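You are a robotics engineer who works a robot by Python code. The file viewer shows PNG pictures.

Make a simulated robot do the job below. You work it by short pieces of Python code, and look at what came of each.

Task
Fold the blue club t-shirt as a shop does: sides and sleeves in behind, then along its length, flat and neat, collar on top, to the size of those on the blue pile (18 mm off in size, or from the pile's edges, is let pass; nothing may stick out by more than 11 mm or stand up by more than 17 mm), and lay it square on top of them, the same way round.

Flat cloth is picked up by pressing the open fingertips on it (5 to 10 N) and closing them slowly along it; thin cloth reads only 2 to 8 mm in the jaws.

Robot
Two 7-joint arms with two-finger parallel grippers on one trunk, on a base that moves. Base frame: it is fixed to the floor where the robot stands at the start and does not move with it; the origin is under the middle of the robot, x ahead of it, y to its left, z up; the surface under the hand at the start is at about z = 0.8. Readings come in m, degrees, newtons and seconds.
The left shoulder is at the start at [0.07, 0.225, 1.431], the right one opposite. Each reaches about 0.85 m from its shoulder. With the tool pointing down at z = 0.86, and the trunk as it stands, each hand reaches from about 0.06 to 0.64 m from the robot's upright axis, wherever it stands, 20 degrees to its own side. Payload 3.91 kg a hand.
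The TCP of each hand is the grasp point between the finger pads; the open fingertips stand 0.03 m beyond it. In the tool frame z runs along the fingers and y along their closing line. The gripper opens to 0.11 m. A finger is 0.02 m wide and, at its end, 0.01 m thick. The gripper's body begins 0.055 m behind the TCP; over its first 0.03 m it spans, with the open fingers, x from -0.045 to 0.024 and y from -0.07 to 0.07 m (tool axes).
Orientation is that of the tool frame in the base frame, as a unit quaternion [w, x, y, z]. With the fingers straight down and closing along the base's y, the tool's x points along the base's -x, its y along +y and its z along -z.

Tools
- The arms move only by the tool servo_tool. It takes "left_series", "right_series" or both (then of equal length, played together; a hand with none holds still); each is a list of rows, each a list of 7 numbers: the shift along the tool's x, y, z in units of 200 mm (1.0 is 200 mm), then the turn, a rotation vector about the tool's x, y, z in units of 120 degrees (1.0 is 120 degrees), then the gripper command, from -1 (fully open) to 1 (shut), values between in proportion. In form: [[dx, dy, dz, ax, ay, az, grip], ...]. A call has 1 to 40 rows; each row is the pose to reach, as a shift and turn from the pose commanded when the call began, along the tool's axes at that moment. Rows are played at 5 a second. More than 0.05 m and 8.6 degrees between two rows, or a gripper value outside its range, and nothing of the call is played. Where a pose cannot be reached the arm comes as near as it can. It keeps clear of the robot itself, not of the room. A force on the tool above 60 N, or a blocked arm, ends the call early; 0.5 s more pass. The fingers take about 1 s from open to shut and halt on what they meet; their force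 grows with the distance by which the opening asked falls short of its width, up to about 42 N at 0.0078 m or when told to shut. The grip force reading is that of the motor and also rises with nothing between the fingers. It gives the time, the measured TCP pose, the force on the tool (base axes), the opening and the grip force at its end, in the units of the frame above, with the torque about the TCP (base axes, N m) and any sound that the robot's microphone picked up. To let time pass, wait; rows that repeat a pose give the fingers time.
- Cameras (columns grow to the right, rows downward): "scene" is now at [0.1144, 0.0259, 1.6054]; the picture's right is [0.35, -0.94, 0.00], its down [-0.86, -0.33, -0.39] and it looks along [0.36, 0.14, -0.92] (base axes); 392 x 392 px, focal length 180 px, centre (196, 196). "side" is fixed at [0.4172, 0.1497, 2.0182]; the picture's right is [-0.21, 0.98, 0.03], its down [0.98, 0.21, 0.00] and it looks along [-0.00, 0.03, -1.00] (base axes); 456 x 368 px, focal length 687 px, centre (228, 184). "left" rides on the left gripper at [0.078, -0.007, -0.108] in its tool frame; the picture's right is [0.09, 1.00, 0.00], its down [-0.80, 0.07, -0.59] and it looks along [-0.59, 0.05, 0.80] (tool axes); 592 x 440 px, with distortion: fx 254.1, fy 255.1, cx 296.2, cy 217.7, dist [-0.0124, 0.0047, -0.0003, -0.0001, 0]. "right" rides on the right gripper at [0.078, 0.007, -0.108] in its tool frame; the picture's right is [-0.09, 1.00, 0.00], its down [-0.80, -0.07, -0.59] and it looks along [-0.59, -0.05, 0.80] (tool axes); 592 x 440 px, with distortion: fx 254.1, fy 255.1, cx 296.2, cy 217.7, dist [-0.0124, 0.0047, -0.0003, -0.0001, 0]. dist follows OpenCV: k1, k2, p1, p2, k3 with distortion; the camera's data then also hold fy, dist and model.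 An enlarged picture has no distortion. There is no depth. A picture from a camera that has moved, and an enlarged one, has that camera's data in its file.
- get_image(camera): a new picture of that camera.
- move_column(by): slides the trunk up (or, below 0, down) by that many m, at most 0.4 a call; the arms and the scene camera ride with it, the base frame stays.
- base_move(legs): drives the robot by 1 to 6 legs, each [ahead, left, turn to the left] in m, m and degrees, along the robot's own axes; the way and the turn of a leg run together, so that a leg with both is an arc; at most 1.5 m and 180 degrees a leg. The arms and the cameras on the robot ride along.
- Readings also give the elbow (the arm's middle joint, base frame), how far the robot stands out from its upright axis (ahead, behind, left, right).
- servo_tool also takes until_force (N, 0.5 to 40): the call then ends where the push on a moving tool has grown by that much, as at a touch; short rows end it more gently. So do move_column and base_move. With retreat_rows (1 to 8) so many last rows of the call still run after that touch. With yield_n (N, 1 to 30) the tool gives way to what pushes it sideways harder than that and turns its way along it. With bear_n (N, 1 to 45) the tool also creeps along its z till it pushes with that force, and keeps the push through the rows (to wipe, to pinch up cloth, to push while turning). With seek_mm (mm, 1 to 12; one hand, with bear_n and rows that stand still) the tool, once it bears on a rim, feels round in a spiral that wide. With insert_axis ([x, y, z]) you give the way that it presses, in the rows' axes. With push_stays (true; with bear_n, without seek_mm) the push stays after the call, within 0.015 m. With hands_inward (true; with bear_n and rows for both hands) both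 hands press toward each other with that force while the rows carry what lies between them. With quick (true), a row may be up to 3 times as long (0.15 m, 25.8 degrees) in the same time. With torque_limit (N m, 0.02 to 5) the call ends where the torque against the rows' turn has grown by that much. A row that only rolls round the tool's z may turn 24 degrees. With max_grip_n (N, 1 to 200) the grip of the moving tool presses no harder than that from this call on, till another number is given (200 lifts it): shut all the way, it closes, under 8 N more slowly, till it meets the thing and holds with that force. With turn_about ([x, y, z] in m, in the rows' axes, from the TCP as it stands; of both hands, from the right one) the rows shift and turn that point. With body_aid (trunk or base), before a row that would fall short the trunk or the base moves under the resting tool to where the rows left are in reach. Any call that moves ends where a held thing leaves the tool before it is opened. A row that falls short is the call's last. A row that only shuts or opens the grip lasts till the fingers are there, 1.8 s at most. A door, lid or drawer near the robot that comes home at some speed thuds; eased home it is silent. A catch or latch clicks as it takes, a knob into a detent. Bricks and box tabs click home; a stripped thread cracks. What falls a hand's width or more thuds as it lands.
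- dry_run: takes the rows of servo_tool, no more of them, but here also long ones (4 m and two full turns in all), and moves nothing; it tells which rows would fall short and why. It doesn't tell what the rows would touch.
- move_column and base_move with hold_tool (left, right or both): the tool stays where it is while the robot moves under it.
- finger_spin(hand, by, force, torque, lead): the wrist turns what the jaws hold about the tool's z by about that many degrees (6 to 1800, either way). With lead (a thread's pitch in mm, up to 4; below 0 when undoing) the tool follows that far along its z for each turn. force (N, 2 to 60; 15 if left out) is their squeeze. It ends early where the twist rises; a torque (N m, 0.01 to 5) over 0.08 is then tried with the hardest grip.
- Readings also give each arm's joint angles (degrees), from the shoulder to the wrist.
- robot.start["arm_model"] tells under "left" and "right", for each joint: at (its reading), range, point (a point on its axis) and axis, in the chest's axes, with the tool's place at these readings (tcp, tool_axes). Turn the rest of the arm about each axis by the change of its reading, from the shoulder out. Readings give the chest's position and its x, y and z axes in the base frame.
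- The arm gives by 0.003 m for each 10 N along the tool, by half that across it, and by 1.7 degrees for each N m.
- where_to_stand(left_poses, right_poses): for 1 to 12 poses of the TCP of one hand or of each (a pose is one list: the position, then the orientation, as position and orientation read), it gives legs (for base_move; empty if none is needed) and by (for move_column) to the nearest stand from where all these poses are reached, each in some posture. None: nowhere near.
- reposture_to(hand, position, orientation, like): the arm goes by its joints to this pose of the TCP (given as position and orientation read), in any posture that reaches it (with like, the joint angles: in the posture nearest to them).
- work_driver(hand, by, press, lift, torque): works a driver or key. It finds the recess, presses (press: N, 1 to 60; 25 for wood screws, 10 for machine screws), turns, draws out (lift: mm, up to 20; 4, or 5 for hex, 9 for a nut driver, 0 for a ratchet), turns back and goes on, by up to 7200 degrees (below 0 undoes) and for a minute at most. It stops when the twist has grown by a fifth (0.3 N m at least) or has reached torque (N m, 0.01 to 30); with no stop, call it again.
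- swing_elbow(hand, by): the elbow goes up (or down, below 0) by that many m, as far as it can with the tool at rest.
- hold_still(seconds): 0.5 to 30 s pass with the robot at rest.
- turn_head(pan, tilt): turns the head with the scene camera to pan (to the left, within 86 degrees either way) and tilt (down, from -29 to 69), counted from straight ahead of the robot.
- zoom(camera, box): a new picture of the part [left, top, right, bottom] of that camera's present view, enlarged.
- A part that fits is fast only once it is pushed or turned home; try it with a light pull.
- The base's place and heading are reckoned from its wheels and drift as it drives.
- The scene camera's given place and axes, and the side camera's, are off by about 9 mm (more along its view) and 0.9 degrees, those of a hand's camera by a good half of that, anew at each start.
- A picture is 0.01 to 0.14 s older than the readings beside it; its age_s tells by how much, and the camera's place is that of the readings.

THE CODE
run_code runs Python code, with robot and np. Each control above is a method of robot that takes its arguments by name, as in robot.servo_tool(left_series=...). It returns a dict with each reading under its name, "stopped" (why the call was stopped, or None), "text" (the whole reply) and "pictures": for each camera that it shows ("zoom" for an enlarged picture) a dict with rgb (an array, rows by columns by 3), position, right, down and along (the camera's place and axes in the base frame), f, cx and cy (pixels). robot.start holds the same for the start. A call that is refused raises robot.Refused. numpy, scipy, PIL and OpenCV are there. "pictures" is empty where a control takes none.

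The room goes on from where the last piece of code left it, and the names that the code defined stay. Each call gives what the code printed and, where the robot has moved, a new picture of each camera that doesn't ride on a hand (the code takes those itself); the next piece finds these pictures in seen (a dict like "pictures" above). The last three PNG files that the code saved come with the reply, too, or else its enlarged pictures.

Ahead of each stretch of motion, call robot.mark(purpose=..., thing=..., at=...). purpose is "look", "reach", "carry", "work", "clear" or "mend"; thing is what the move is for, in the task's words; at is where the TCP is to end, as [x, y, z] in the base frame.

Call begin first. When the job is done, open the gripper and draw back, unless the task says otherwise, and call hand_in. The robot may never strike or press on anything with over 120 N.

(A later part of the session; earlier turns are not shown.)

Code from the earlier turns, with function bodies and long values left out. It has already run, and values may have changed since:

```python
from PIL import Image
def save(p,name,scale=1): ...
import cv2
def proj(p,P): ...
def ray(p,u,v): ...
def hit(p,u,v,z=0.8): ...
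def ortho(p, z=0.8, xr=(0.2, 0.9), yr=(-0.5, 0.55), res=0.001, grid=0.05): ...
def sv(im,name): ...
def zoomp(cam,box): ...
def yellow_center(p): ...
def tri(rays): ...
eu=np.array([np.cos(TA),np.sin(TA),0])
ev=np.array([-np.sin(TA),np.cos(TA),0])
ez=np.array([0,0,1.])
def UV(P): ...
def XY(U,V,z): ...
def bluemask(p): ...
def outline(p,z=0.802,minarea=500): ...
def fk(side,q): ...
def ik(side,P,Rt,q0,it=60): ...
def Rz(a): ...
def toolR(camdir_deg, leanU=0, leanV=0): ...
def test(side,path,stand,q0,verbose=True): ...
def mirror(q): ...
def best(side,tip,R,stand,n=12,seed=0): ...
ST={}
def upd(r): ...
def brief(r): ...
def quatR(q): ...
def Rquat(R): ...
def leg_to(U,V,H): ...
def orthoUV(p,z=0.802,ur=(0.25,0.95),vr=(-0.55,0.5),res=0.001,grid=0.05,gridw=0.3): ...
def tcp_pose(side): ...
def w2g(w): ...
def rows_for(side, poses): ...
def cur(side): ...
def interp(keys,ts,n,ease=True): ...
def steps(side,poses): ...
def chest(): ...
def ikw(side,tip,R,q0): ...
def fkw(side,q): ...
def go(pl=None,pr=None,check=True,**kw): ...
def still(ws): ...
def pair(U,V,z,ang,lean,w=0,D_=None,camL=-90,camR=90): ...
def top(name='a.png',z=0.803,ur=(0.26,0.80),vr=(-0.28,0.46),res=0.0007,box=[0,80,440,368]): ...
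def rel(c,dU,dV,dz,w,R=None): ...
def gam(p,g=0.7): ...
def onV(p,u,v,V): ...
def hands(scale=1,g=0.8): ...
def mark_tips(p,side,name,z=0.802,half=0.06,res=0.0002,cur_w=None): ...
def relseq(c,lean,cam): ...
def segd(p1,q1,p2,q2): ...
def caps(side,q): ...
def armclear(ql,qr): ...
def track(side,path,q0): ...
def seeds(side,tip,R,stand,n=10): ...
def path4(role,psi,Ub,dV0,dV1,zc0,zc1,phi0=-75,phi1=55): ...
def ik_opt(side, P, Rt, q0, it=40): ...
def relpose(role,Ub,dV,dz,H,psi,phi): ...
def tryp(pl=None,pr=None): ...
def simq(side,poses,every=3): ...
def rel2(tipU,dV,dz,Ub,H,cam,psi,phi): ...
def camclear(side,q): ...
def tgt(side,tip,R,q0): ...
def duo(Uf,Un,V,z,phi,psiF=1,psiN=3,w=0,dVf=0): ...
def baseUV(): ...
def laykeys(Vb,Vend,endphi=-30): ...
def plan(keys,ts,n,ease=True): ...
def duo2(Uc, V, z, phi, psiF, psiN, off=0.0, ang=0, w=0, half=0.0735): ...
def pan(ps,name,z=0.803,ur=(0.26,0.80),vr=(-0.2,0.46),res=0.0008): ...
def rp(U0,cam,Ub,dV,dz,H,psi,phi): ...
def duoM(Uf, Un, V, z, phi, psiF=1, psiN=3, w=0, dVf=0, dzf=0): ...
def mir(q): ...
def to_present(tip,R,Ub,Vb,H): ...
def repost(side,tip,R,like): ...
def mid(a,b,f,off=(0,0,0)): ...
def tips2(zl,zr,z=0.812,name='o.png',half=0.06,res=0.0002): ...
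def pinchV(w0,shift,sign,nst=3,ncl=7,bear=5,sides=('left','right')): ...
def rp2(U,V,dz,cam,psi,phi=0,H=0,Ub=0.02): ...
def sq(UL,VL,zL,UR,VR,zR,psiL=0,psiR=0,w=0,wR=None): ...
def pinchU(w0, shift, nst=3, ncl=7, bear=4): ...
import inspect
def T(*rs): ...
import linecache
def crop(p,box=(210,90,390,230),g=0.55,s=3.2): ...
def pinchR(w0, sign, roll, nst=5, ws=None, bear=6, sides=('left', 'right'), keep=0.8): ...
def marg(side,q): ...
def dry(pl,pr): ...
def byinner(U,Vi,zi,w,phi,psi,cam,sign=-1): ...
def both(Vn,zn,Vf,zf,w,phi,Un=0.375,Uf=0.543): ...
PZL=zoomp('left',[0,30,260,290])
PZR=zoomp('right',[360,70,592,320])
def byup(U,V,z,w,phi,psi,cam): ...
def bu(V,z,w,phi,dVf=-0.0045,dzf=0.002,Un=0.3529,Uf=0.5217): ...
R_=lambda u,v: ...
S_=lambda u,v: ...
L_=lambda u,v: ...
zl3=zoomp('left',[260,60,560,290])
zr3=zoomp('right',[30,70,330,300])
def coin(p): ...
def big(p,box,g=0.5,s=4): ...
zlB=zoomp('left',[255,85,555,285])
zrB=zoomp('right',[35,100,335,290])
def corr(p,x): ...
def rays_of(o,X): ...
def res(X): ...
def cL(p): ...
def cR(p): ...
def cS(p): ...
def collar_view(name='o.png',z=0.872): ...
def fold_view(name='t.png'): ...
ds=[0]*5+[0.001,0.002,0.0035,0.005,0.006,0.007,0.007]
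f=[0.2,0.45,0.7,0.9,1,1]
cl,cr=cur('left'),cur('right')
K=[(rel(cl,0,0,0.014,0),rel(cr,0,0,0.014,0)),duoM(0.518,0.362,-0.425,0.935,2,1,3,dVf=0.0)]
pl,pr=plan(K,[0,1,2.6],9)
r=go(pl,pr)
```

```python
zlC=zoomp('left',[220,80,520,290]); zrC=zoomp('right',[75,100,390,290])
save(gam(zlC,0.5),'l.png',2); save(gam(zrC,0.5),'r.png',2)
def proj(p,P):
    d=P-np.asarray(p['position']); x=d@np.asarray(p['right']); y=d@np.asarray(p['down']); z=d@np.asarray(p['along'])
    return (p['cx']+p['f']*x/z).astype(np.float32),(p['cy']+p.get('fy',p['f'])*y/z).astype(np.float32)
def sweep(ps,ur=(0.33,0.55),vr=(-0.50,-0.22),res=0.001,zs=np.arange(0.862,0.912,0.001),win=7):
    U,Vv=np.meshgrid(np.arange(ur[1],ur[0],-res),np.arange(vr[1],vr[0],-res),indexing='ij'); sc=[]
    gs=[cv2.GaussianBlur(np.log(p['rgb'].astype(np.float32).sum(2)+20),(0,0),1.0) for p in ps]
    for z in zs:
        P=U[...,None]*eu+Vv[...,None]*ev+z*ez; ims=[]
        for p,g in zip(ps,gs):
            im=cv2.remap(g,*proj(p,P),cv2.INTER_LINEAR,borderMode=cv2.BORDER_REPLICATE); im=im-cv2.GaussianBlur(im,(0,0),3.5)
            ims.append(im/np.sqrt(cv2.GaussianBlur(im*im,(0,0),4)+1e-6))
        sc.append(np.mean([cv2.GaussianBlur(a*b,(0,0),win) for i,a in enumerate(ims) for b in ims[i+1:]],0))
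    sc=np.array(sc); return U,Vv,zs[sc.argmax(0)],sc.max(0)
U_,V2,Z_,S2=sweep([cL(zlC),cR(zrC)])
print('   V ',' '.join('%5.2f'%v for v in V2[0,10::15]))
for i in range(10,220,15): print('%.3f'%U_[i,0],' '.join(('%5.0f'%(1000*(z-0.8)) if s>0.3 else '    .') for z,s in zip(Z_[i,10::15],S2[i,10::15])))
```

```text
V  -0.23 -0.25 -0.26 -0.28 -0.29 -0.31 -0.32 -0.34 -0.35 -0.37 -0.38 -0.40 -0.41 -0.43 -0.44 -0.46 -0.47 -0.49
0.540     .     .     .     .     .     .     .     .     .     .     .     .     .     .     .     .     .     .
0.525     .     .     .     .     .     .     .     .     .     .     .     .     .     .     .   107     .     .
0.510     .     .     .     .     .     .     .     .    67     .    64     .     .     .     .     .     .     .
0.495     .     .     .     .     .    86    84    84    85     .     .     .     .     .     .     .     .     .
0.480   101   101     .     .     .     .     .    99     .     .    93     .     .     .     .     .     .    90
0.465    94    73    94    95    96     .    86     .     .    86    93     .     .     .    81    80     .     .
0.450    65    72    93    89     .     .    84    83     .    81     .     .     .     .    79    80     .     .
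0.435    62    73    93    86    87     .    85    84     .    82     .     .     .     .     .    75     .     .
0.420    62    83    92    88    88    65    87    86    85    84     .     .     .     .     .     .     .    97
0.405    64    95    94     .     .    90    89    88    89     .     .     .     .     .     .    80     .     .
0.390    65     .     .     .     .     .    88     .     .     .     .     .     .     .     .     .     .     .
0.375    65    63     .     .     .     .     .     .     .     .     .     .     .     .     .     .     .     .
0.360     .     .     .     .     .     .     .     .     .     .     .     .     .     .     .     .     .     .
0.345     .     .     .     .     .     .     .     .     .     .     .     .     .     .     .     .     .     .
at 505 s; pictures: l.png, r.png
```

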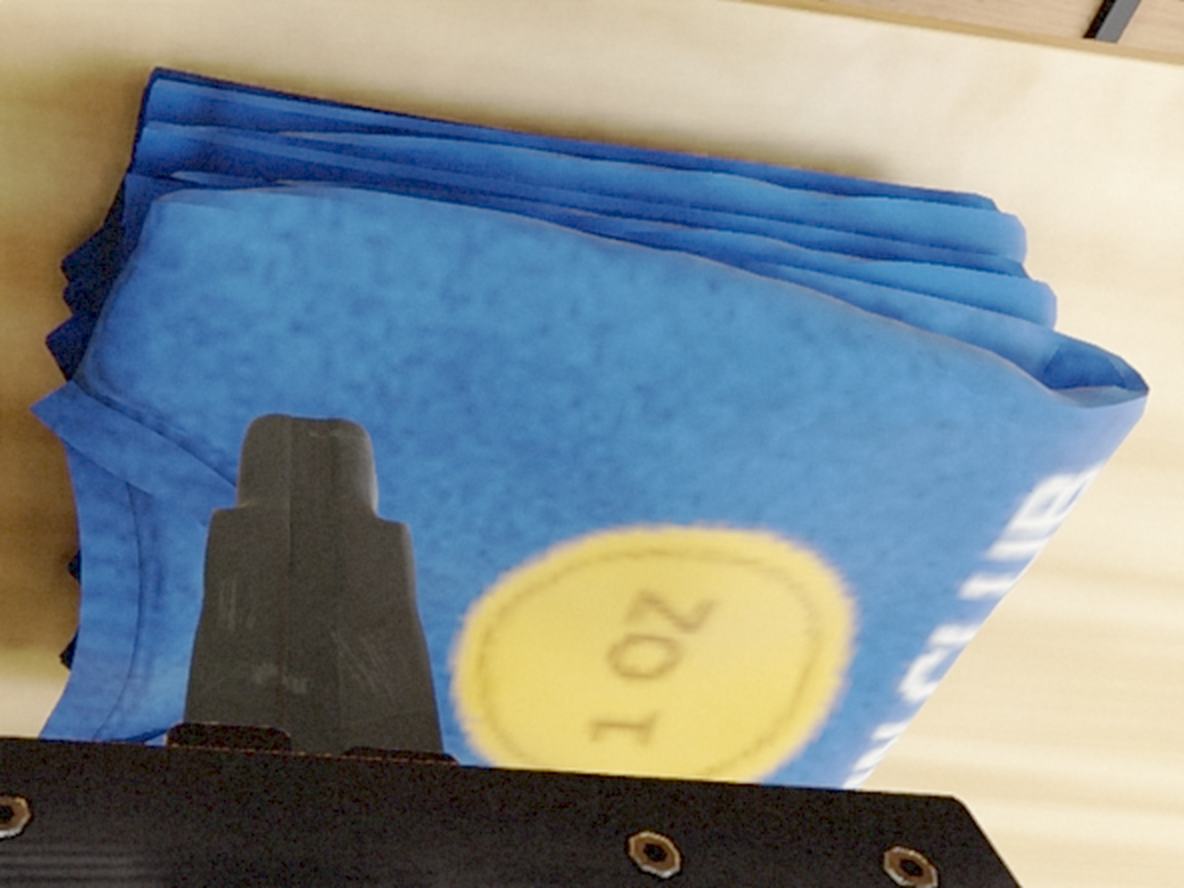

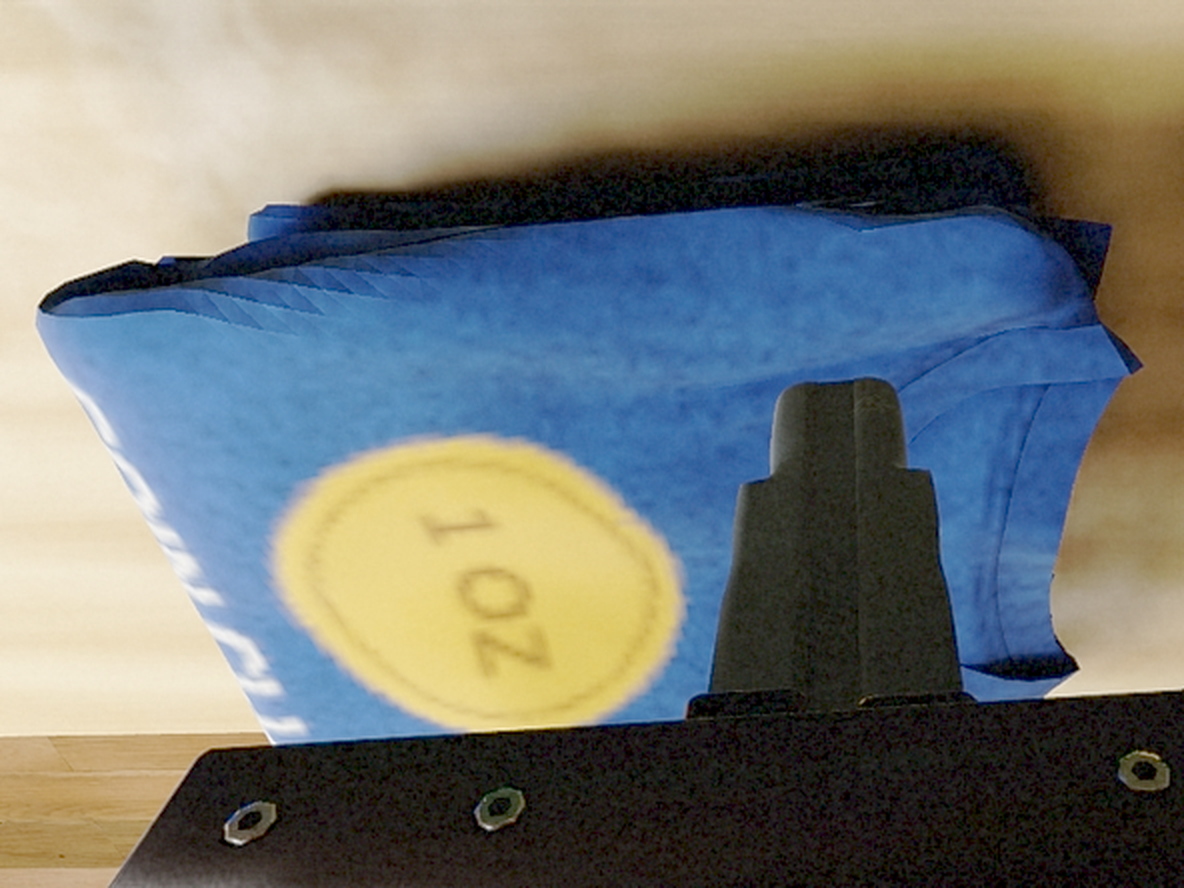

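```python
U_,V2,Z_,S2=sweep([cL(PZL),cR(PZR)],ur=(0.34,0.54),vr=(-0.40,-0.23),zs=np.arange(0.835,0.89,0.001))
print('bare pile\n   V ',' '.join('%5.2f'%v for v in V2[0,10::15]))
for i in range(10,200,20): print('%.3f'%U_[i,0],' '.join(('%5.0f'%(1000*(z-0.8)) if s>0.4 else '    .') for z,s in zip(Z_[i,10::15],S2[i,10::15])))
# side camera: shift it so that the text in the middle agrees with the hand cameras, then sweep the far end
zt=zoomp('side',[0,110,70,250])
best=[]
for du in np.arange(-0.004,0.0101,0.002):
    for dv in np.arange(-0.034,-0.015,0.002):
        q=dict(zt); q['position']=np.asarray(zt['position'])+XY(du,dv,0)
        u_,v_,z_,s_=sweep([cL(zlC),cR(zrC),q],ur=(0.40,0.47),vr=(-0.295,-0.255),zs=np.arange(0.884,0.90,0.002),win=6)
        best.append((s_.mean(),du,dv))
best.sort(reverse=True); print(best[:3]); _,SDU,SDV=best[0]
def cT(p):
    q=dict(p); q['position']=np.asarray(p['position'])+XY(SDU,SDV,0); return q
for nm,ps in (('R+side',[cR(zrC),cT(zt)]),('L+side',[cL(zlC),cT(zt)])):
    U_,V2,Z_,S2=sweep(ps,ur=(0.345,0.545),vr=(-0.305,-0.235),zs=np.arange(0.872,0.915,0.001),win=5)
    print(nm,'\n   V ',' '.join('%6.3f'%v for v in V2[0,10::10]))
    for i in range(10,200,15): print('%.3f'%U_[i,0],' '.join(('%6.0f'%(1000*(z-0.8)) if s>0.35 else '     .') for z,s in zip(Z_[i,10::10],S2[i,10::10])))
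```

```text
bare pile
   V  -0.24 -0.26 -0.27 -0.29 -0.30 -0.32 -0.33 -0.35 -0.36 -0.38 -0.39
0.530     .     .    72     .    73    73    72    71    71    71    70
0.510    40     .     .     .     .     .     .    68    68    89     .
0.490    38    65     .     .    62    63    63    64     .    63     .
0.470    41    64    61    61     .    89    61     .    64     .    90
0.450    63    63    62     .     .     .    61     .    71    68     .
0.430    63    63    63    61     .    60    60     .     .     .    76
0.410    65    64     .    62    62    60    61    62    62     .    78
0.390    65    65     .     .    62    61    61    61    62     .     .
0.370    66    66    66     .     .     .     .    63     .     .     .
0.350    52    40     .     .     .     .     .     .     .     .     .
[(np.float32(0.5283845), np.float64(0.002), np.float64(-0.021999999999999992)), (np.float32(0.5244905), np.float64(0.002), np.float64(-0.023999999999999994)), (np.float32(0.5232774), np.float64(0.0), np.float64(-0.023999999999999994))]
R+side 
   V  -0.245 -0.255 -0.265 -0.275 -0.285 -0.295
0.535      .     82     90     87     85     85
0.520    115     95      .      .      .      .
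0.505     84     94      .      .      .      .
0.490     83     93      .      .     88     89
0.475     84     94     94     90     88     83
0.460     83     93     93     90     88      .
0.445    109     92     92     88     86      .
0.430     82     91     91     87     87      .
0.415      .     92      .      .     88     89
0.400      .      .      .      .      .     95
0.385      .      .      .      .      .      .
0.370      .      .      .      .      .      .
0.355      .      .      .      .      .      .
L+side 
   V  -0.245 -0.255 -0.265 -0.275 -0.285 -0.295
0.535      .      .      .      .      .      .
0.520      .      .      .      .      .      .
0.505      .      .      .      .     77      .
0.490      .      .     72      .      .     87
0.475      .     95     73      .     84      .
0.460     99     94     94     93      .    112
0.445    114     92     92     89     87      .
0.430      .     92     92     88     87      .
0.415     89     92     91     90     89     82
0.400    113     92     92     91     90     90
0.385      .     93     93     92     91     90
0.370      .     93      .      .     93     92
0.355    115     92     93     95      .      .
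at 505 s; pictures: 811_zoom.png
```

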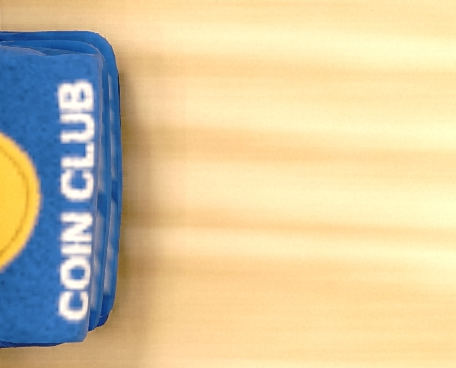

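```python
brief(ST)
Rr=toolR(0,1,2)
pr=interp([cur('right'),(XY(0.528,-0.485,0.915),Rr,0),(XY(0.532,-0.503,0.875),Rr,0),(XY(0.532,-0.501,0.858),Rr,0)],[0,1.2,2.2,2.8],12)
pr+=[(XY(0.532-0.003*f,-0.501+0.0165*f,0.858),Rr,0) for f in (0.15,0.35,0.55,0.72,0.87,1,1)]
back=[(XY(0.529,-0.489,0.859),Rr,0),(XY(0.529,-0.496,0.866),Rr,0),(XY(0.528,-0.498,0.882),Rr,0),(XY(0.526,-0.492,0.90),Rr,0),(XY(0.523,-0.478,0.916),Rr,0),(XY(0.520,-0.458,0.927),Rr,0),(XY(0.519,-0.44,0.932),Rr,0),(XY(0.519,-0.43,0.933),Rr,0)]
ok=tryp(None,pr+back); qr=simq('right',pr+back,9); print(min(armclear(ST['left_joint angles'],q) for q in qr))
if ok:
    robot.mark(purpose='work',thing='hem corner of the folded blue club t-shirt: tuck it in under the shoulder',at=[float(v) for v in XY(0.529,-0.4855,0.888)])
    r=go(None,pr)
    zr=zoomp('right',[210,110,390,250]); save(gam(zr,0.42),'r.png',1.5)
```

```text
t 505.5 stopped None
l tipUV [ 0.3619 -0.4263  0.9327] F [0.7, -1.4, 0.2] w 0.0 gf 32.6 q [9.7, -3.4, -25.4, 83.8, -38.5, -90.8, 30.4]
r tipUV [ 0.519  -0.427   0.9335] F [0.9, -1.2, -0.8] w 0.0 gf 29.7 q [37.5, -0.2, -18.7, 48.7, -57.2, -76.5, -74.2]
base [0.1382, -0.6631, 45.6] chest [0.1416, -0.6626, 1.4431]
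R steps [0.023 0.081]
every row is in reach
r 9 [ 31.   9. -22.  52. -54. -67. -79.] 0.0
r 18 [ 34.   7. -26.  45. -48. -63. -82.] 0.0
r 27 [ 38.  -0. -19.  48. -57. -76. -75.] 0.0
0.0625511674546905
t 509.5 stopped None
l tipUV [ 0.3619 -0.4269  0.9326] F [1.7, -1.4, -0.1] w 0.0 gf 32.6 q [9.7, -3.4, -25.4, 83.7, -38.5, -90.7, 30.5]
r tipUV [ 0.5289 -0.4837  0.8575] F [-0.5, -0.4, 0.1] w 0.0 gf 29.4 q [32.9, 7.5, -25.9, 46.3, -49.1, -62.8, -80.8]
base [0.1382, -0.6632, 45.6] chest [0.1413, -0.6629, 1.4431]
at 510 s; pictures: scene, side, r.png
```

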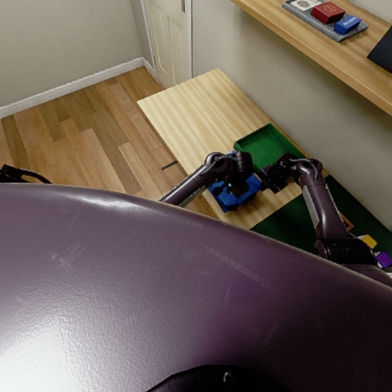

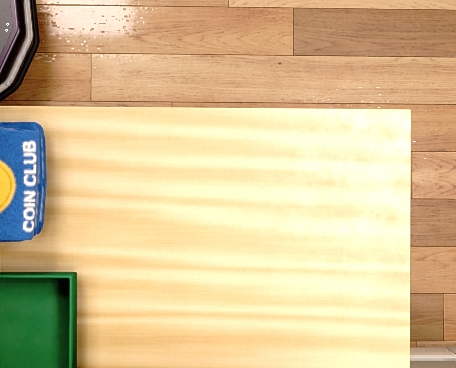

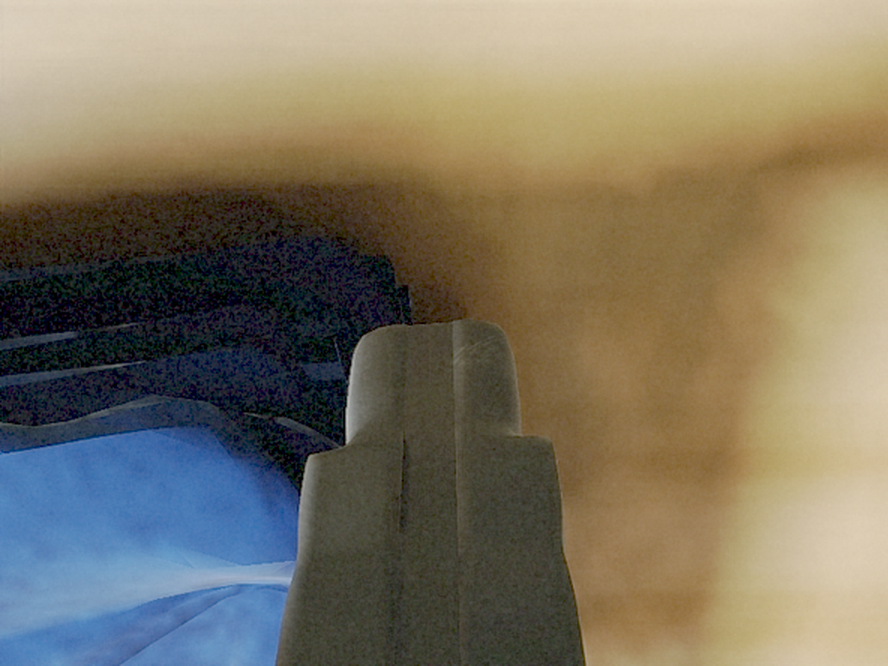

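```python
robot.mark(purpose='clear',thing='hem corner of the folded blue club t-shirt',at=[float(v) for v in XY(0.519,-0.43,0.963)])
r=go(None,back)
zrD=zoomp('right',[75,100,390,290]); save(gam(zrD,0.5),'r.png',2); zl,zr=collar_view()
```

```text
t 511.7 stopped None
l tipUV [ 0.3618 -0.4265  0.9326] F [2.2, -2.1, -0.4] w 0.0 gf 32.8 q [9.6, -3.4, -25.4, 83.8, -38.5, -90.8, 30.5]
r tipUV [ 0.5189 -0.4297  0.9327] F [0.8, -0.5, 0.1] w 0.0 gf 29.6 q [37.2, 0.0, -18.3, 49.1, -57.8, -76.8, -74.0]
base [0.1382, -0.6632, 45.6] chest [0.1412, -0.6622, 1.4425]
Traceback (most recent call last):
  File "code204", line 3, in <module>
    zrD=zoomp('right',[75,100,390,290]); save(gam(zrD,0.5),'r.png',2); zl,zr=collar_view()
                                                                             ~~~~~~~~~~~^^
  File "code197", line 6, in collar_view
    a=np.asarray(orthoUV(cL(gam(zl,0.45)),z=z,ur=(0.31,0.43),vr=(-0.51,-0.39),res=0.0002,grid=0.01)); b=np.asarray(orthoUV(cR(gam(zr,0.42)),z=z,ur=(0.44,0.56),vr=(-0.51,-0.39),res=0.0002,grid=0.01))
                 ~~~~~~~^^^^^^^^^^^^^^^^^^^^^^^^^^^^^^^^^^^^^^^^^^^^^^^^^^^^^^^^^^^^^^^^^^^^^^^^^^^
  File "code11", line 6, in orthoUV
    return ortho(q,z,ur,vr,res,grid)
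  File "code2", line 29, in ortho
    im=cv2.remap(np.asarray(p['rgb']).astype(np.uint8),(uv[...,0]-0.5).astype(np.float32),(uv[...,1]-0.5).astype(np.float32),cv2.INTER_CUBIC)
                                                        ~~^^^^^^^
TypeError: tuple indices must be integers or slices, not tuple
at 512 s; pictures: scene, side, r.png
```

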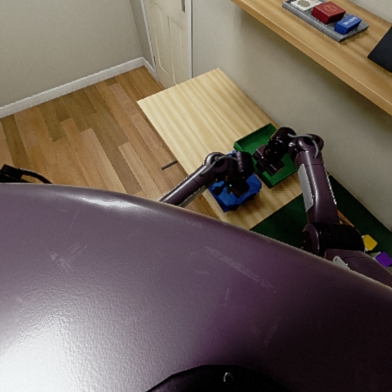

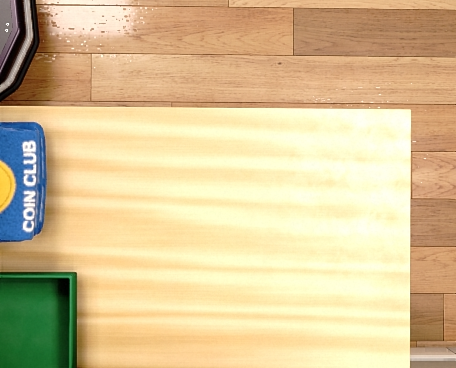

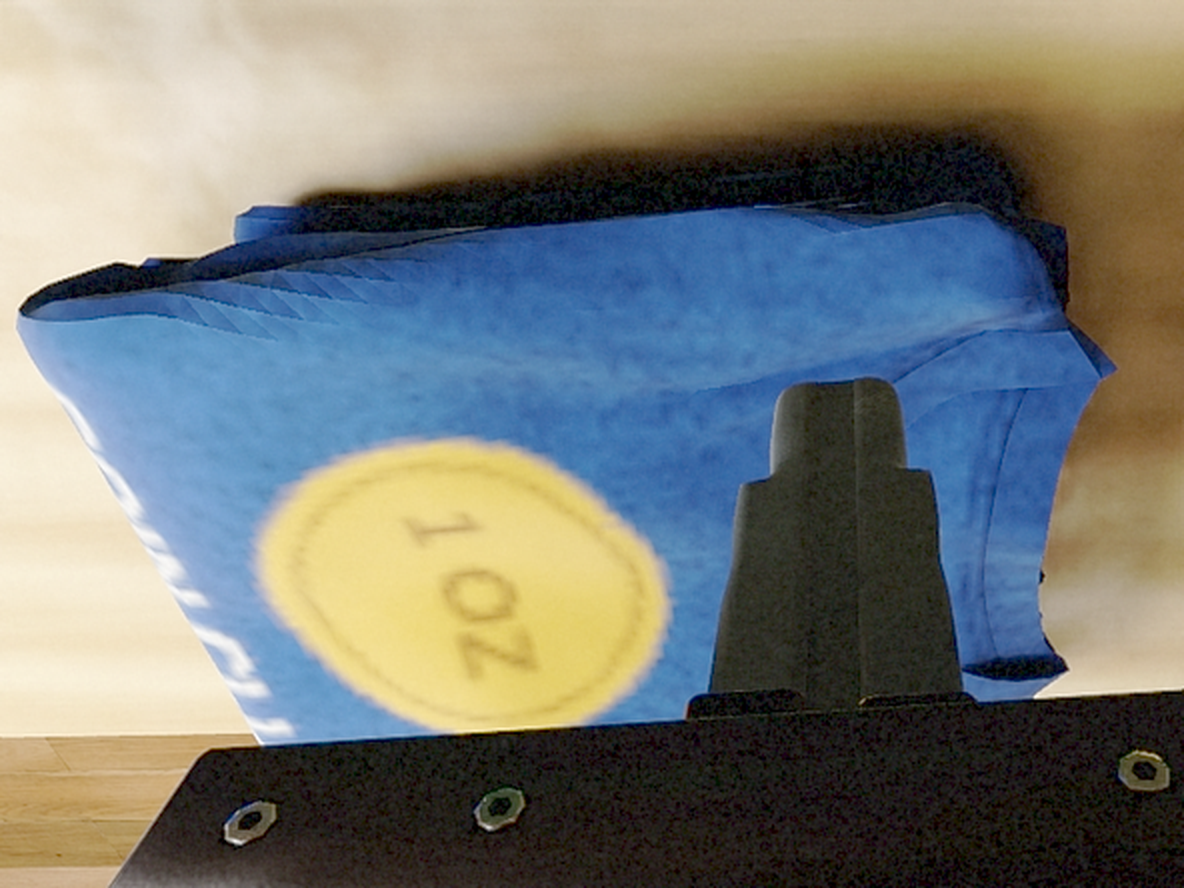

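```python
import ast
proj2=proj
src=inspect.getsource(sweep).replace('*proj(','*proj2('); exec(src)
for i in range(0,40):
    s_=''.join(linecache.cache['code%d'%i][2])
    for n in ast.parse(s_).body:
        if isinstance(n,ast.FunctionDef) and n.name=='proj': exec(ast.get_source_segment(s_,n)); print('restored from',i)
zl,zr=collar_view()
print('hem corner',np.round(UV(hit(cR(zrD),1067/2,226/2,0.867)),4),'shoulder edge',[np.round(UV(hit(cR(zrD),u/2,v/2,0.877))[:2],4).tolist() for u,v in ((985,210),(1020,232),(1048,272),(1066,320))],'collar tip',np.round(UV(hit(cR(zrD),1116/2,370/2,0.875)),4))
```

```text
restored from 2
hem corner [ 0.5262 -0.4761  0.867 ] shoulder edge [[0.5343, -0.4577], [0.5292, -0.4649], [0.5202, -0.4709], [0.5091, -0.4751]] collar tip [ 0.4952 -0.4872  0.875 ]
at 512 s; pictures: o.png
```

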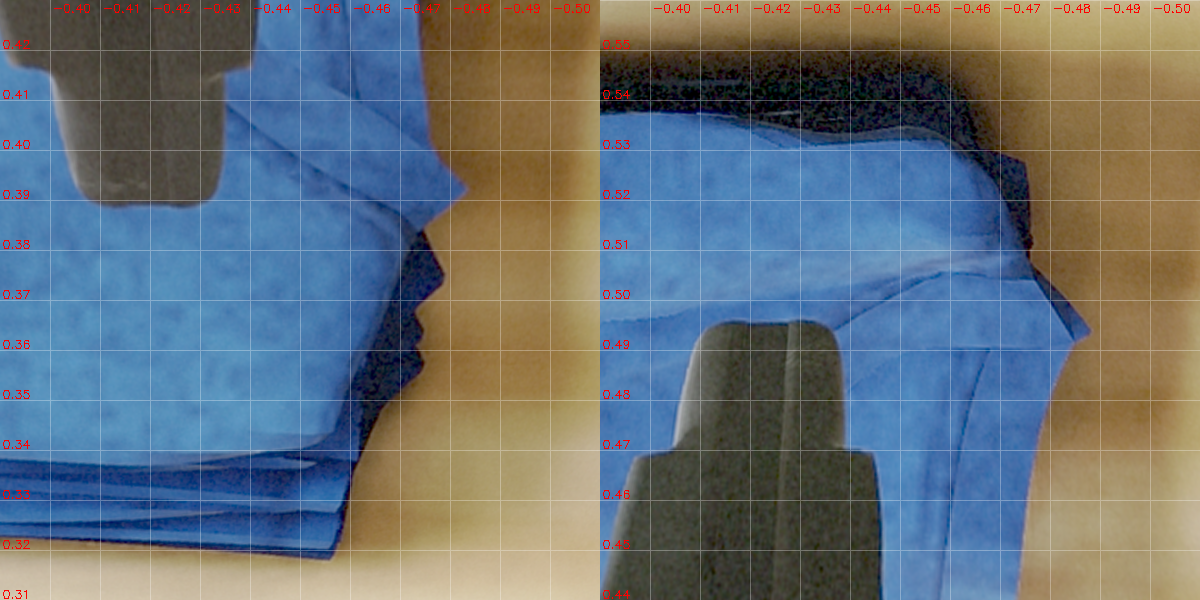

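```python
for nm,ps,ur in (('far (right cam, two poses)',[cR(zr3),cR(zrB)],(0.47,0.545)),('near (left cam, two poses)',[cL(zl3),cL(zlB)],(0.335,0.41))):
    U_,V2,Z_,S2=sweep(ps,ur=ur,vr=(-0.47,-0.23),zs=np.arange(0.865,0.915,0.001),win=6)
    print(nm,'\n   V ',' '.join('%5.2f'%v for v in V2[0,10::15]))
    for i in range(8,75,8): print('%.3f'%U_[i,0],' '.join(('%5.0f'%(1000*(z-0.8)) if s>0.45 else '    .') for z,s in zip(Z_[i,10::15],S2[i,10::15])))
```

```text
far (right cam, two poses) 
   V  -0.24 -0.26 -0.27 -0.29 -0.30 -0.32 -0.33 -0.35 -0.36 -0.38 -0.39 -0.41 -0.42 -0.44 -0.45 -0.47
0.537    66    77    81    70    75    87    93    72    77    78    79    80    81    87     .     .
0.529    65    65    65    65    69    75    65    65    65    65    65    65    72    87    84    72
0.521     .    96     .   100   101   100    98    98    95    92    92    90    90    88    85    76
0.513     .    96    99   100   100    99    98    96    94    92    91    89    88     .     .    76
0.505     .    95    98    99    99    99   101   110    88    89    89    88    83     .     .    75
0.497     .    95    98    99    98    96    92    89    78    86    86    83    81     .     .     .
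0.489     .    95    97    97    96    81    85    88    66    86    84    81    80     .     .     .
0.481     .    94    96    97    68    76    83    87    89    87    83    81    78   103     .     .
0.473   104    94    95    96    67    89    94    86    89    87    84    81    78   104     .     .
near (left cam, two poses) 
   V  -0.24 -0.26 -0.27 -0.29 -0.30 -0.32 -0.33 -0.35 -0.36 -0.38 -0.39 -0.41 -0.42 -0.44 -0.45 -0.47
0.402   100    91    89    88    89    90    91    90    85    83    84    86    85     .     .     .
0.394   102    91    89    88    89    92    98    98    85    83    82    83    84     .     .     .
0.386   111    91    88    88    88    88   105    89    86    82    81    82    84     .     .     .
0.378   115   115    89    88    87    87    87    88    86    81    79    80    84     .     .     .
0.370    86   115    89    88    87    86    86    86    85    81    79    80    83    83    83     .
0.362    98     .     .    89    87    86    85    85    84    81    79    80    83    83    83     .
0.354    74    82    87    65    87    86    84    84    83    80    79    80    81     .    78     .
0.346     .   110     .    65    65    65    65    65    65    65    80    79    79     .    76     .
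0.338     .     .     .    65    72    76    82    73    71    70    66    65    65    72    75     .
at 512 s; pictures: none, as the robot has not moved
```

```python
Ub,Vb=baseUV()
robot.mark(purpose='reach',thing='fold of the blue club t-shirt, to pat it flat',at=[float(v) for v in XY(0.515,-0.283,0.93)])
r=upd(robot.base_move(legs=[leg_to(Ub,Vb+0.155,ST['robot x, y, heading'][2])])); brief(r); Ub,Vb=baseUV(); print(Ub,Vb)
Lp,Rp=hands(1.6,0.5)
zlE=zoomp('left',[60,60,400,290]); zrE=zoomp('right',[200,90,540,290])
ims=[np.asarray(orthoUV(c_(gam(p,0.5)),z=0.888,ur=(0.31,0.57),vr=(-0.51,-0.21),res=0.0005,grid=0.02)) for c_,p in ((cL,zlE),(cR,zrE))]
Image.fromarray(np.hstack(ims).astype(np.uint8)).save('o.png')
```

```text
t 513.7 stopped None
l tipUV [ 0.361  -0.2686  0.9325] F [1.3, -0.2, -1.6] w 0.0 gf 32.5 q [9.6, -3.5, -25.3, 83.9, -38.5, -90.9, 30.4]
r tipUV [ 0.518  -0.2712  0.9327] F [0.7, -0.9, 0.6] w 0.0 gf 29.6 q [37.1, 0.0, -18.2, 49.3, -57.9, -76.8, -74.0]
base [0.1052, -0.5161, 45.9] chest [0.1083, -0.5083, 1.4425]
-0.004861721771959462 -0.5266902445094385
at 514 s; pictures: scene, side, l.png, r.png, o.png
```

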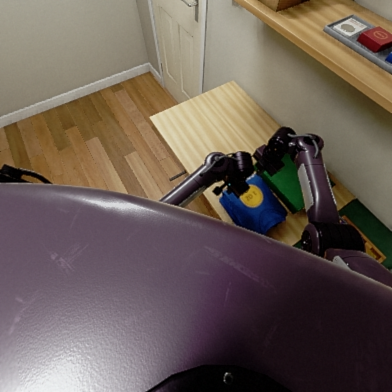

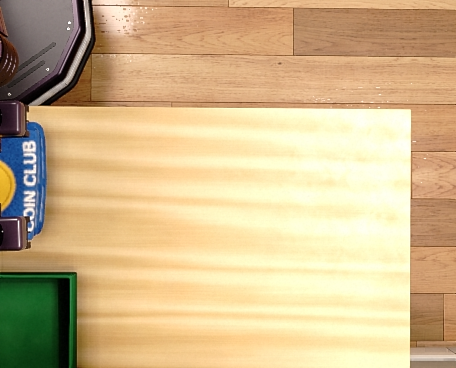

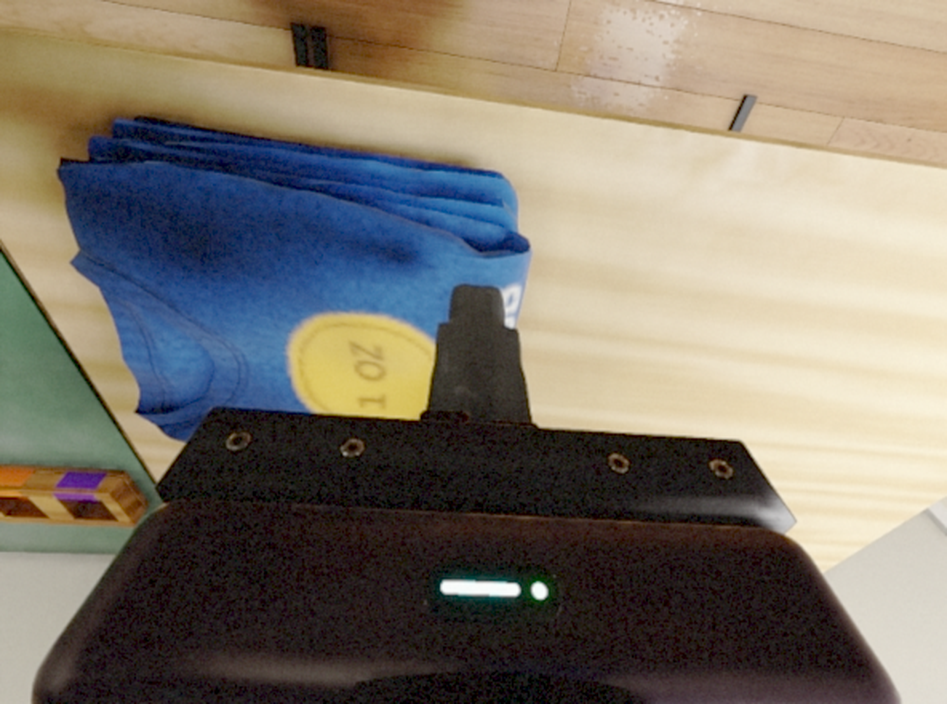

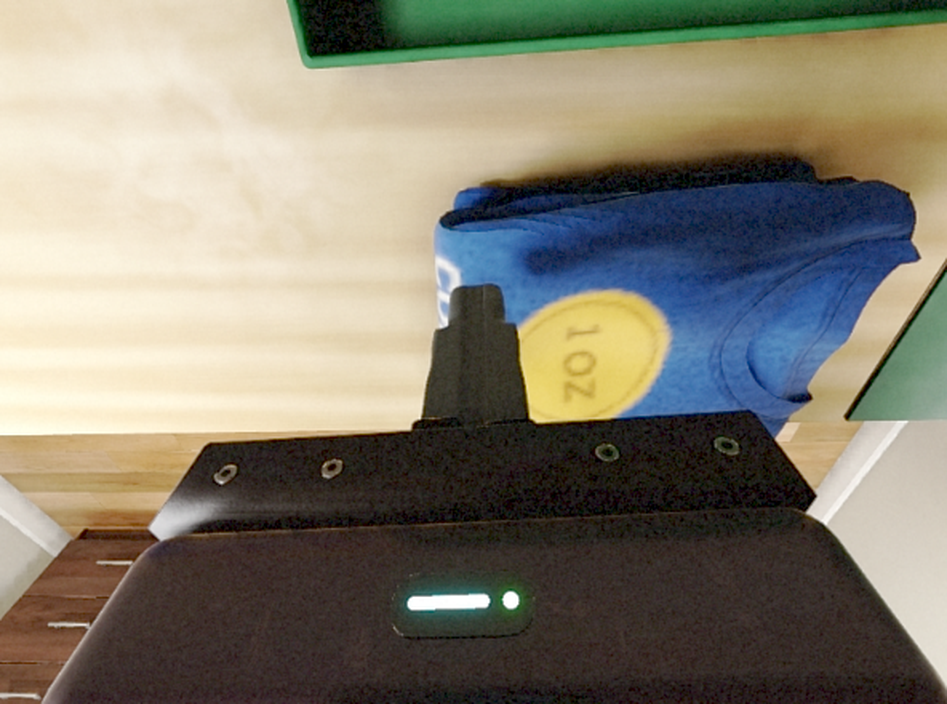

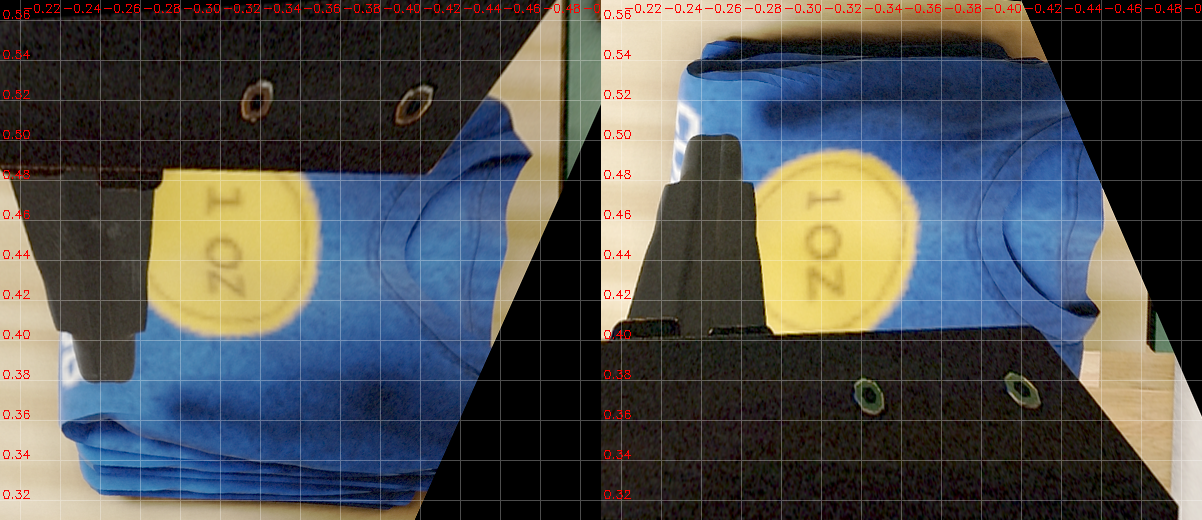

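```python
WP=0.03
K=[duoM(0.515,0.370,-0.272,0.912,1,1,2,w=WP,dVf=-0.012,dzf=0.003),duoM(0.514,0.373,-0.273,0.881,0,0,2,w=WP,dVf=-0.014,dzf=0.006)]
pl,pr=plan(K,[0,1,2],8); pl=[(a[0],a[1],WP) for a in pl]; pr=[(a[0],a[1],WP) for a in pr]
robot.mark(purpose='work',thing='fold of the blue club t-shirt: pat it flat',at=[float(v) for v in XY(0.514,-0.287,0.91)])
if tryp(pl,pr):
    r=go(pl,pr)
    cl,cr=cur('left'),cur('right')
    r=go([cl]*6,[cr]*6,check=False,bear_n=8)
    zr=zoomp('right',[190,100,410,260]); save(gam(zr,0.45),'r.png',1.5)
```

```text
L steps [0.009 0.325]
R steps [0.008 0.393]
every row is in reach
t 515.7 stopped None
l tipUV [ 0.3734 -0.2736  0.8811] F [-0.4, -2.7, 0.8] w 0.0299 gf 0.0 q [14.6, -2.3, -30.0, 71.0, -34.4, -81.2, 30.2]
r tipUV [ 0.5143 -0.2886  0.8867] F [0.0, -0.3, 1.3] w 0.0299 gf 0.0 q [36.9, 2.0, -24.8, 43.8, -51.0, -69.6, -77.6]
base [0.1053, -0.5163, 45.9] chest [0.1086, -0.5099, 1.4425]
t 517.3 stopped None
l tipUV [ 0.3736 -0.2739  0.871 ] F [-1.5, -0.6, 5.4] w 0.0299 gf 0.0 q [15.4, -1.9, -31.3, 68.9, -33.2, -79.1, 30.1]
r tipUV [ 0.5145 -0.288   0.8763] F [0.3, -0.4, 2.7] w 0.0299 gf 0.0 q [38.2, 1.5, -26.3, 39.8, -48.4, -67.4, -79.7]
base [0.1052, -0.5163, 45.9] chest [0.1077, -0.5102, 1.4426]
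at 518 s; pictures: scene, side, r.png
```

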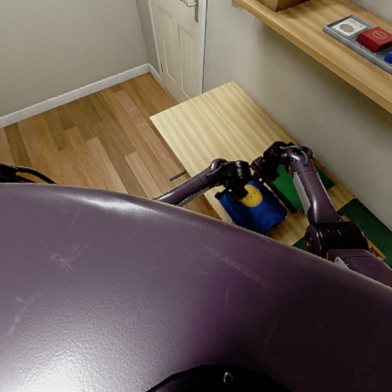

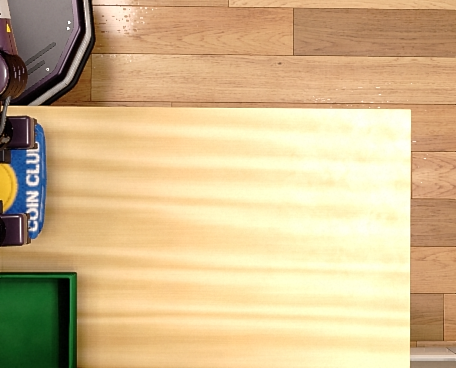

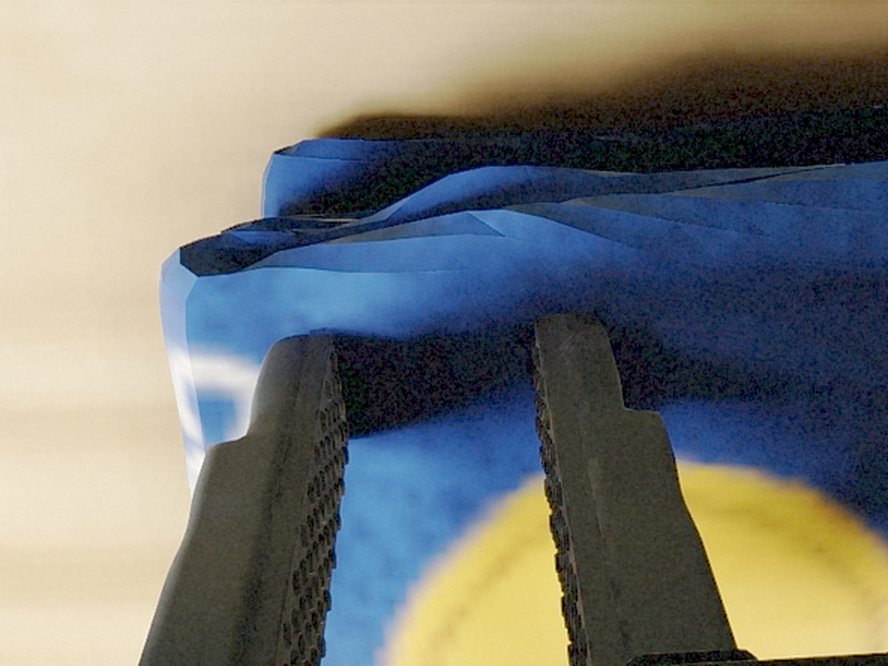

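```python
Rr=toolR(0,0,0); Rl=toolR(180,3,1)
def P_(U,V,z): return (XY(U,V,z),Rr,WP)
pr=[P_(0.5145,-0.288,0.874),P_(0.5145,-0.288,0.874),P_(0.5145,-0.288,0.885),P_(0.5145,-0.291,0.900),P_(0.5145,-0.299,0.907),P_(0.5145,-0.307,0.900),P_(0.5145,-0.308,0.886),P_(0.5145,-0.308,0.877),P_(0.5145,-0.308,0.8745),P_(0.5145,-0.308,0.8745),
    P_(0.5145,-0.308,0.886),P_(0.511,-0.304,0.901),P_(0.501,-0.293,0.908),P_(0.491,-0.283,0.901),P_(0.489,-0.281,0.886),P_(0.489,-0.281,0.876),P_(0.489,-0.281,0.8725),P_(0.489,-0.281,0.8725),
    P_(0.489,-0.281,0.884),P_(0.492,-0.281,0.902),P_(0.502,-0.278,0.920),(XY(0.513,-0.274,0.930),toolR(0,1,1),WP),(XY(0.518,-0.272,0.933),toolR(0,1,2),WP)]
cl=cur('left')
pl=[cl,cl]+interp([cl,rel(cl,0,0,0.025,WP),(XY(0.350,-0.272,0.933),Rl,WP)],[0,1,2.4],9); pl+=[pl[-1]]*(len(pr)-len(pl))
ql=simq('left',pl,50); qr=simq('right',pr,50); print(min(armclear(a,b) for a,b in zip(ql,qr)))
if tryp(pl,pr):
    r=go(pl,pr)
    Lp,Rp=hands(1.6,0.5)
    zlF=zoomp('left',[60,60,400,290]); zrF=zoomp('right',[200,90,540,290])
    Image.fromarray(np.vstack([np.hstack([gam(a,0.45)['rgb'] for a in (zlE,zlF)]),np.hstack([gam(a,0.45)['rgb'] for a in (zrE,zrF)])]).astype(np.uint8)).save('o.png')
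```

```text
0.045949643161053794
L steps [0.011 0.252]
R steps [0.021 1.414]
every row is in reach
t 522.8 stopped None
l tipUV [ 0.3499 -0.2716  0.9318] F [0.4, -1.7, -0.3] w 0.0299 gf 0.0 q [7.2, -3.5, -23.7, 86.1, -39.1, -91.1, 28.9]
r tipUV [ 0.518  -0.2728  0.9323] F [-0.6, -0.8, -0.4] w 0.0299 gf 0.1 q [37.0, 0.4, -18.9, 49.5, -58.3, -75.9, -73.2]
base [0.1052, -0.5163, 45.9] chest [0.1083, -0.5101, 1.4427]
at 523 s; pictures: scene, side, l.png, r.png, o.png
```

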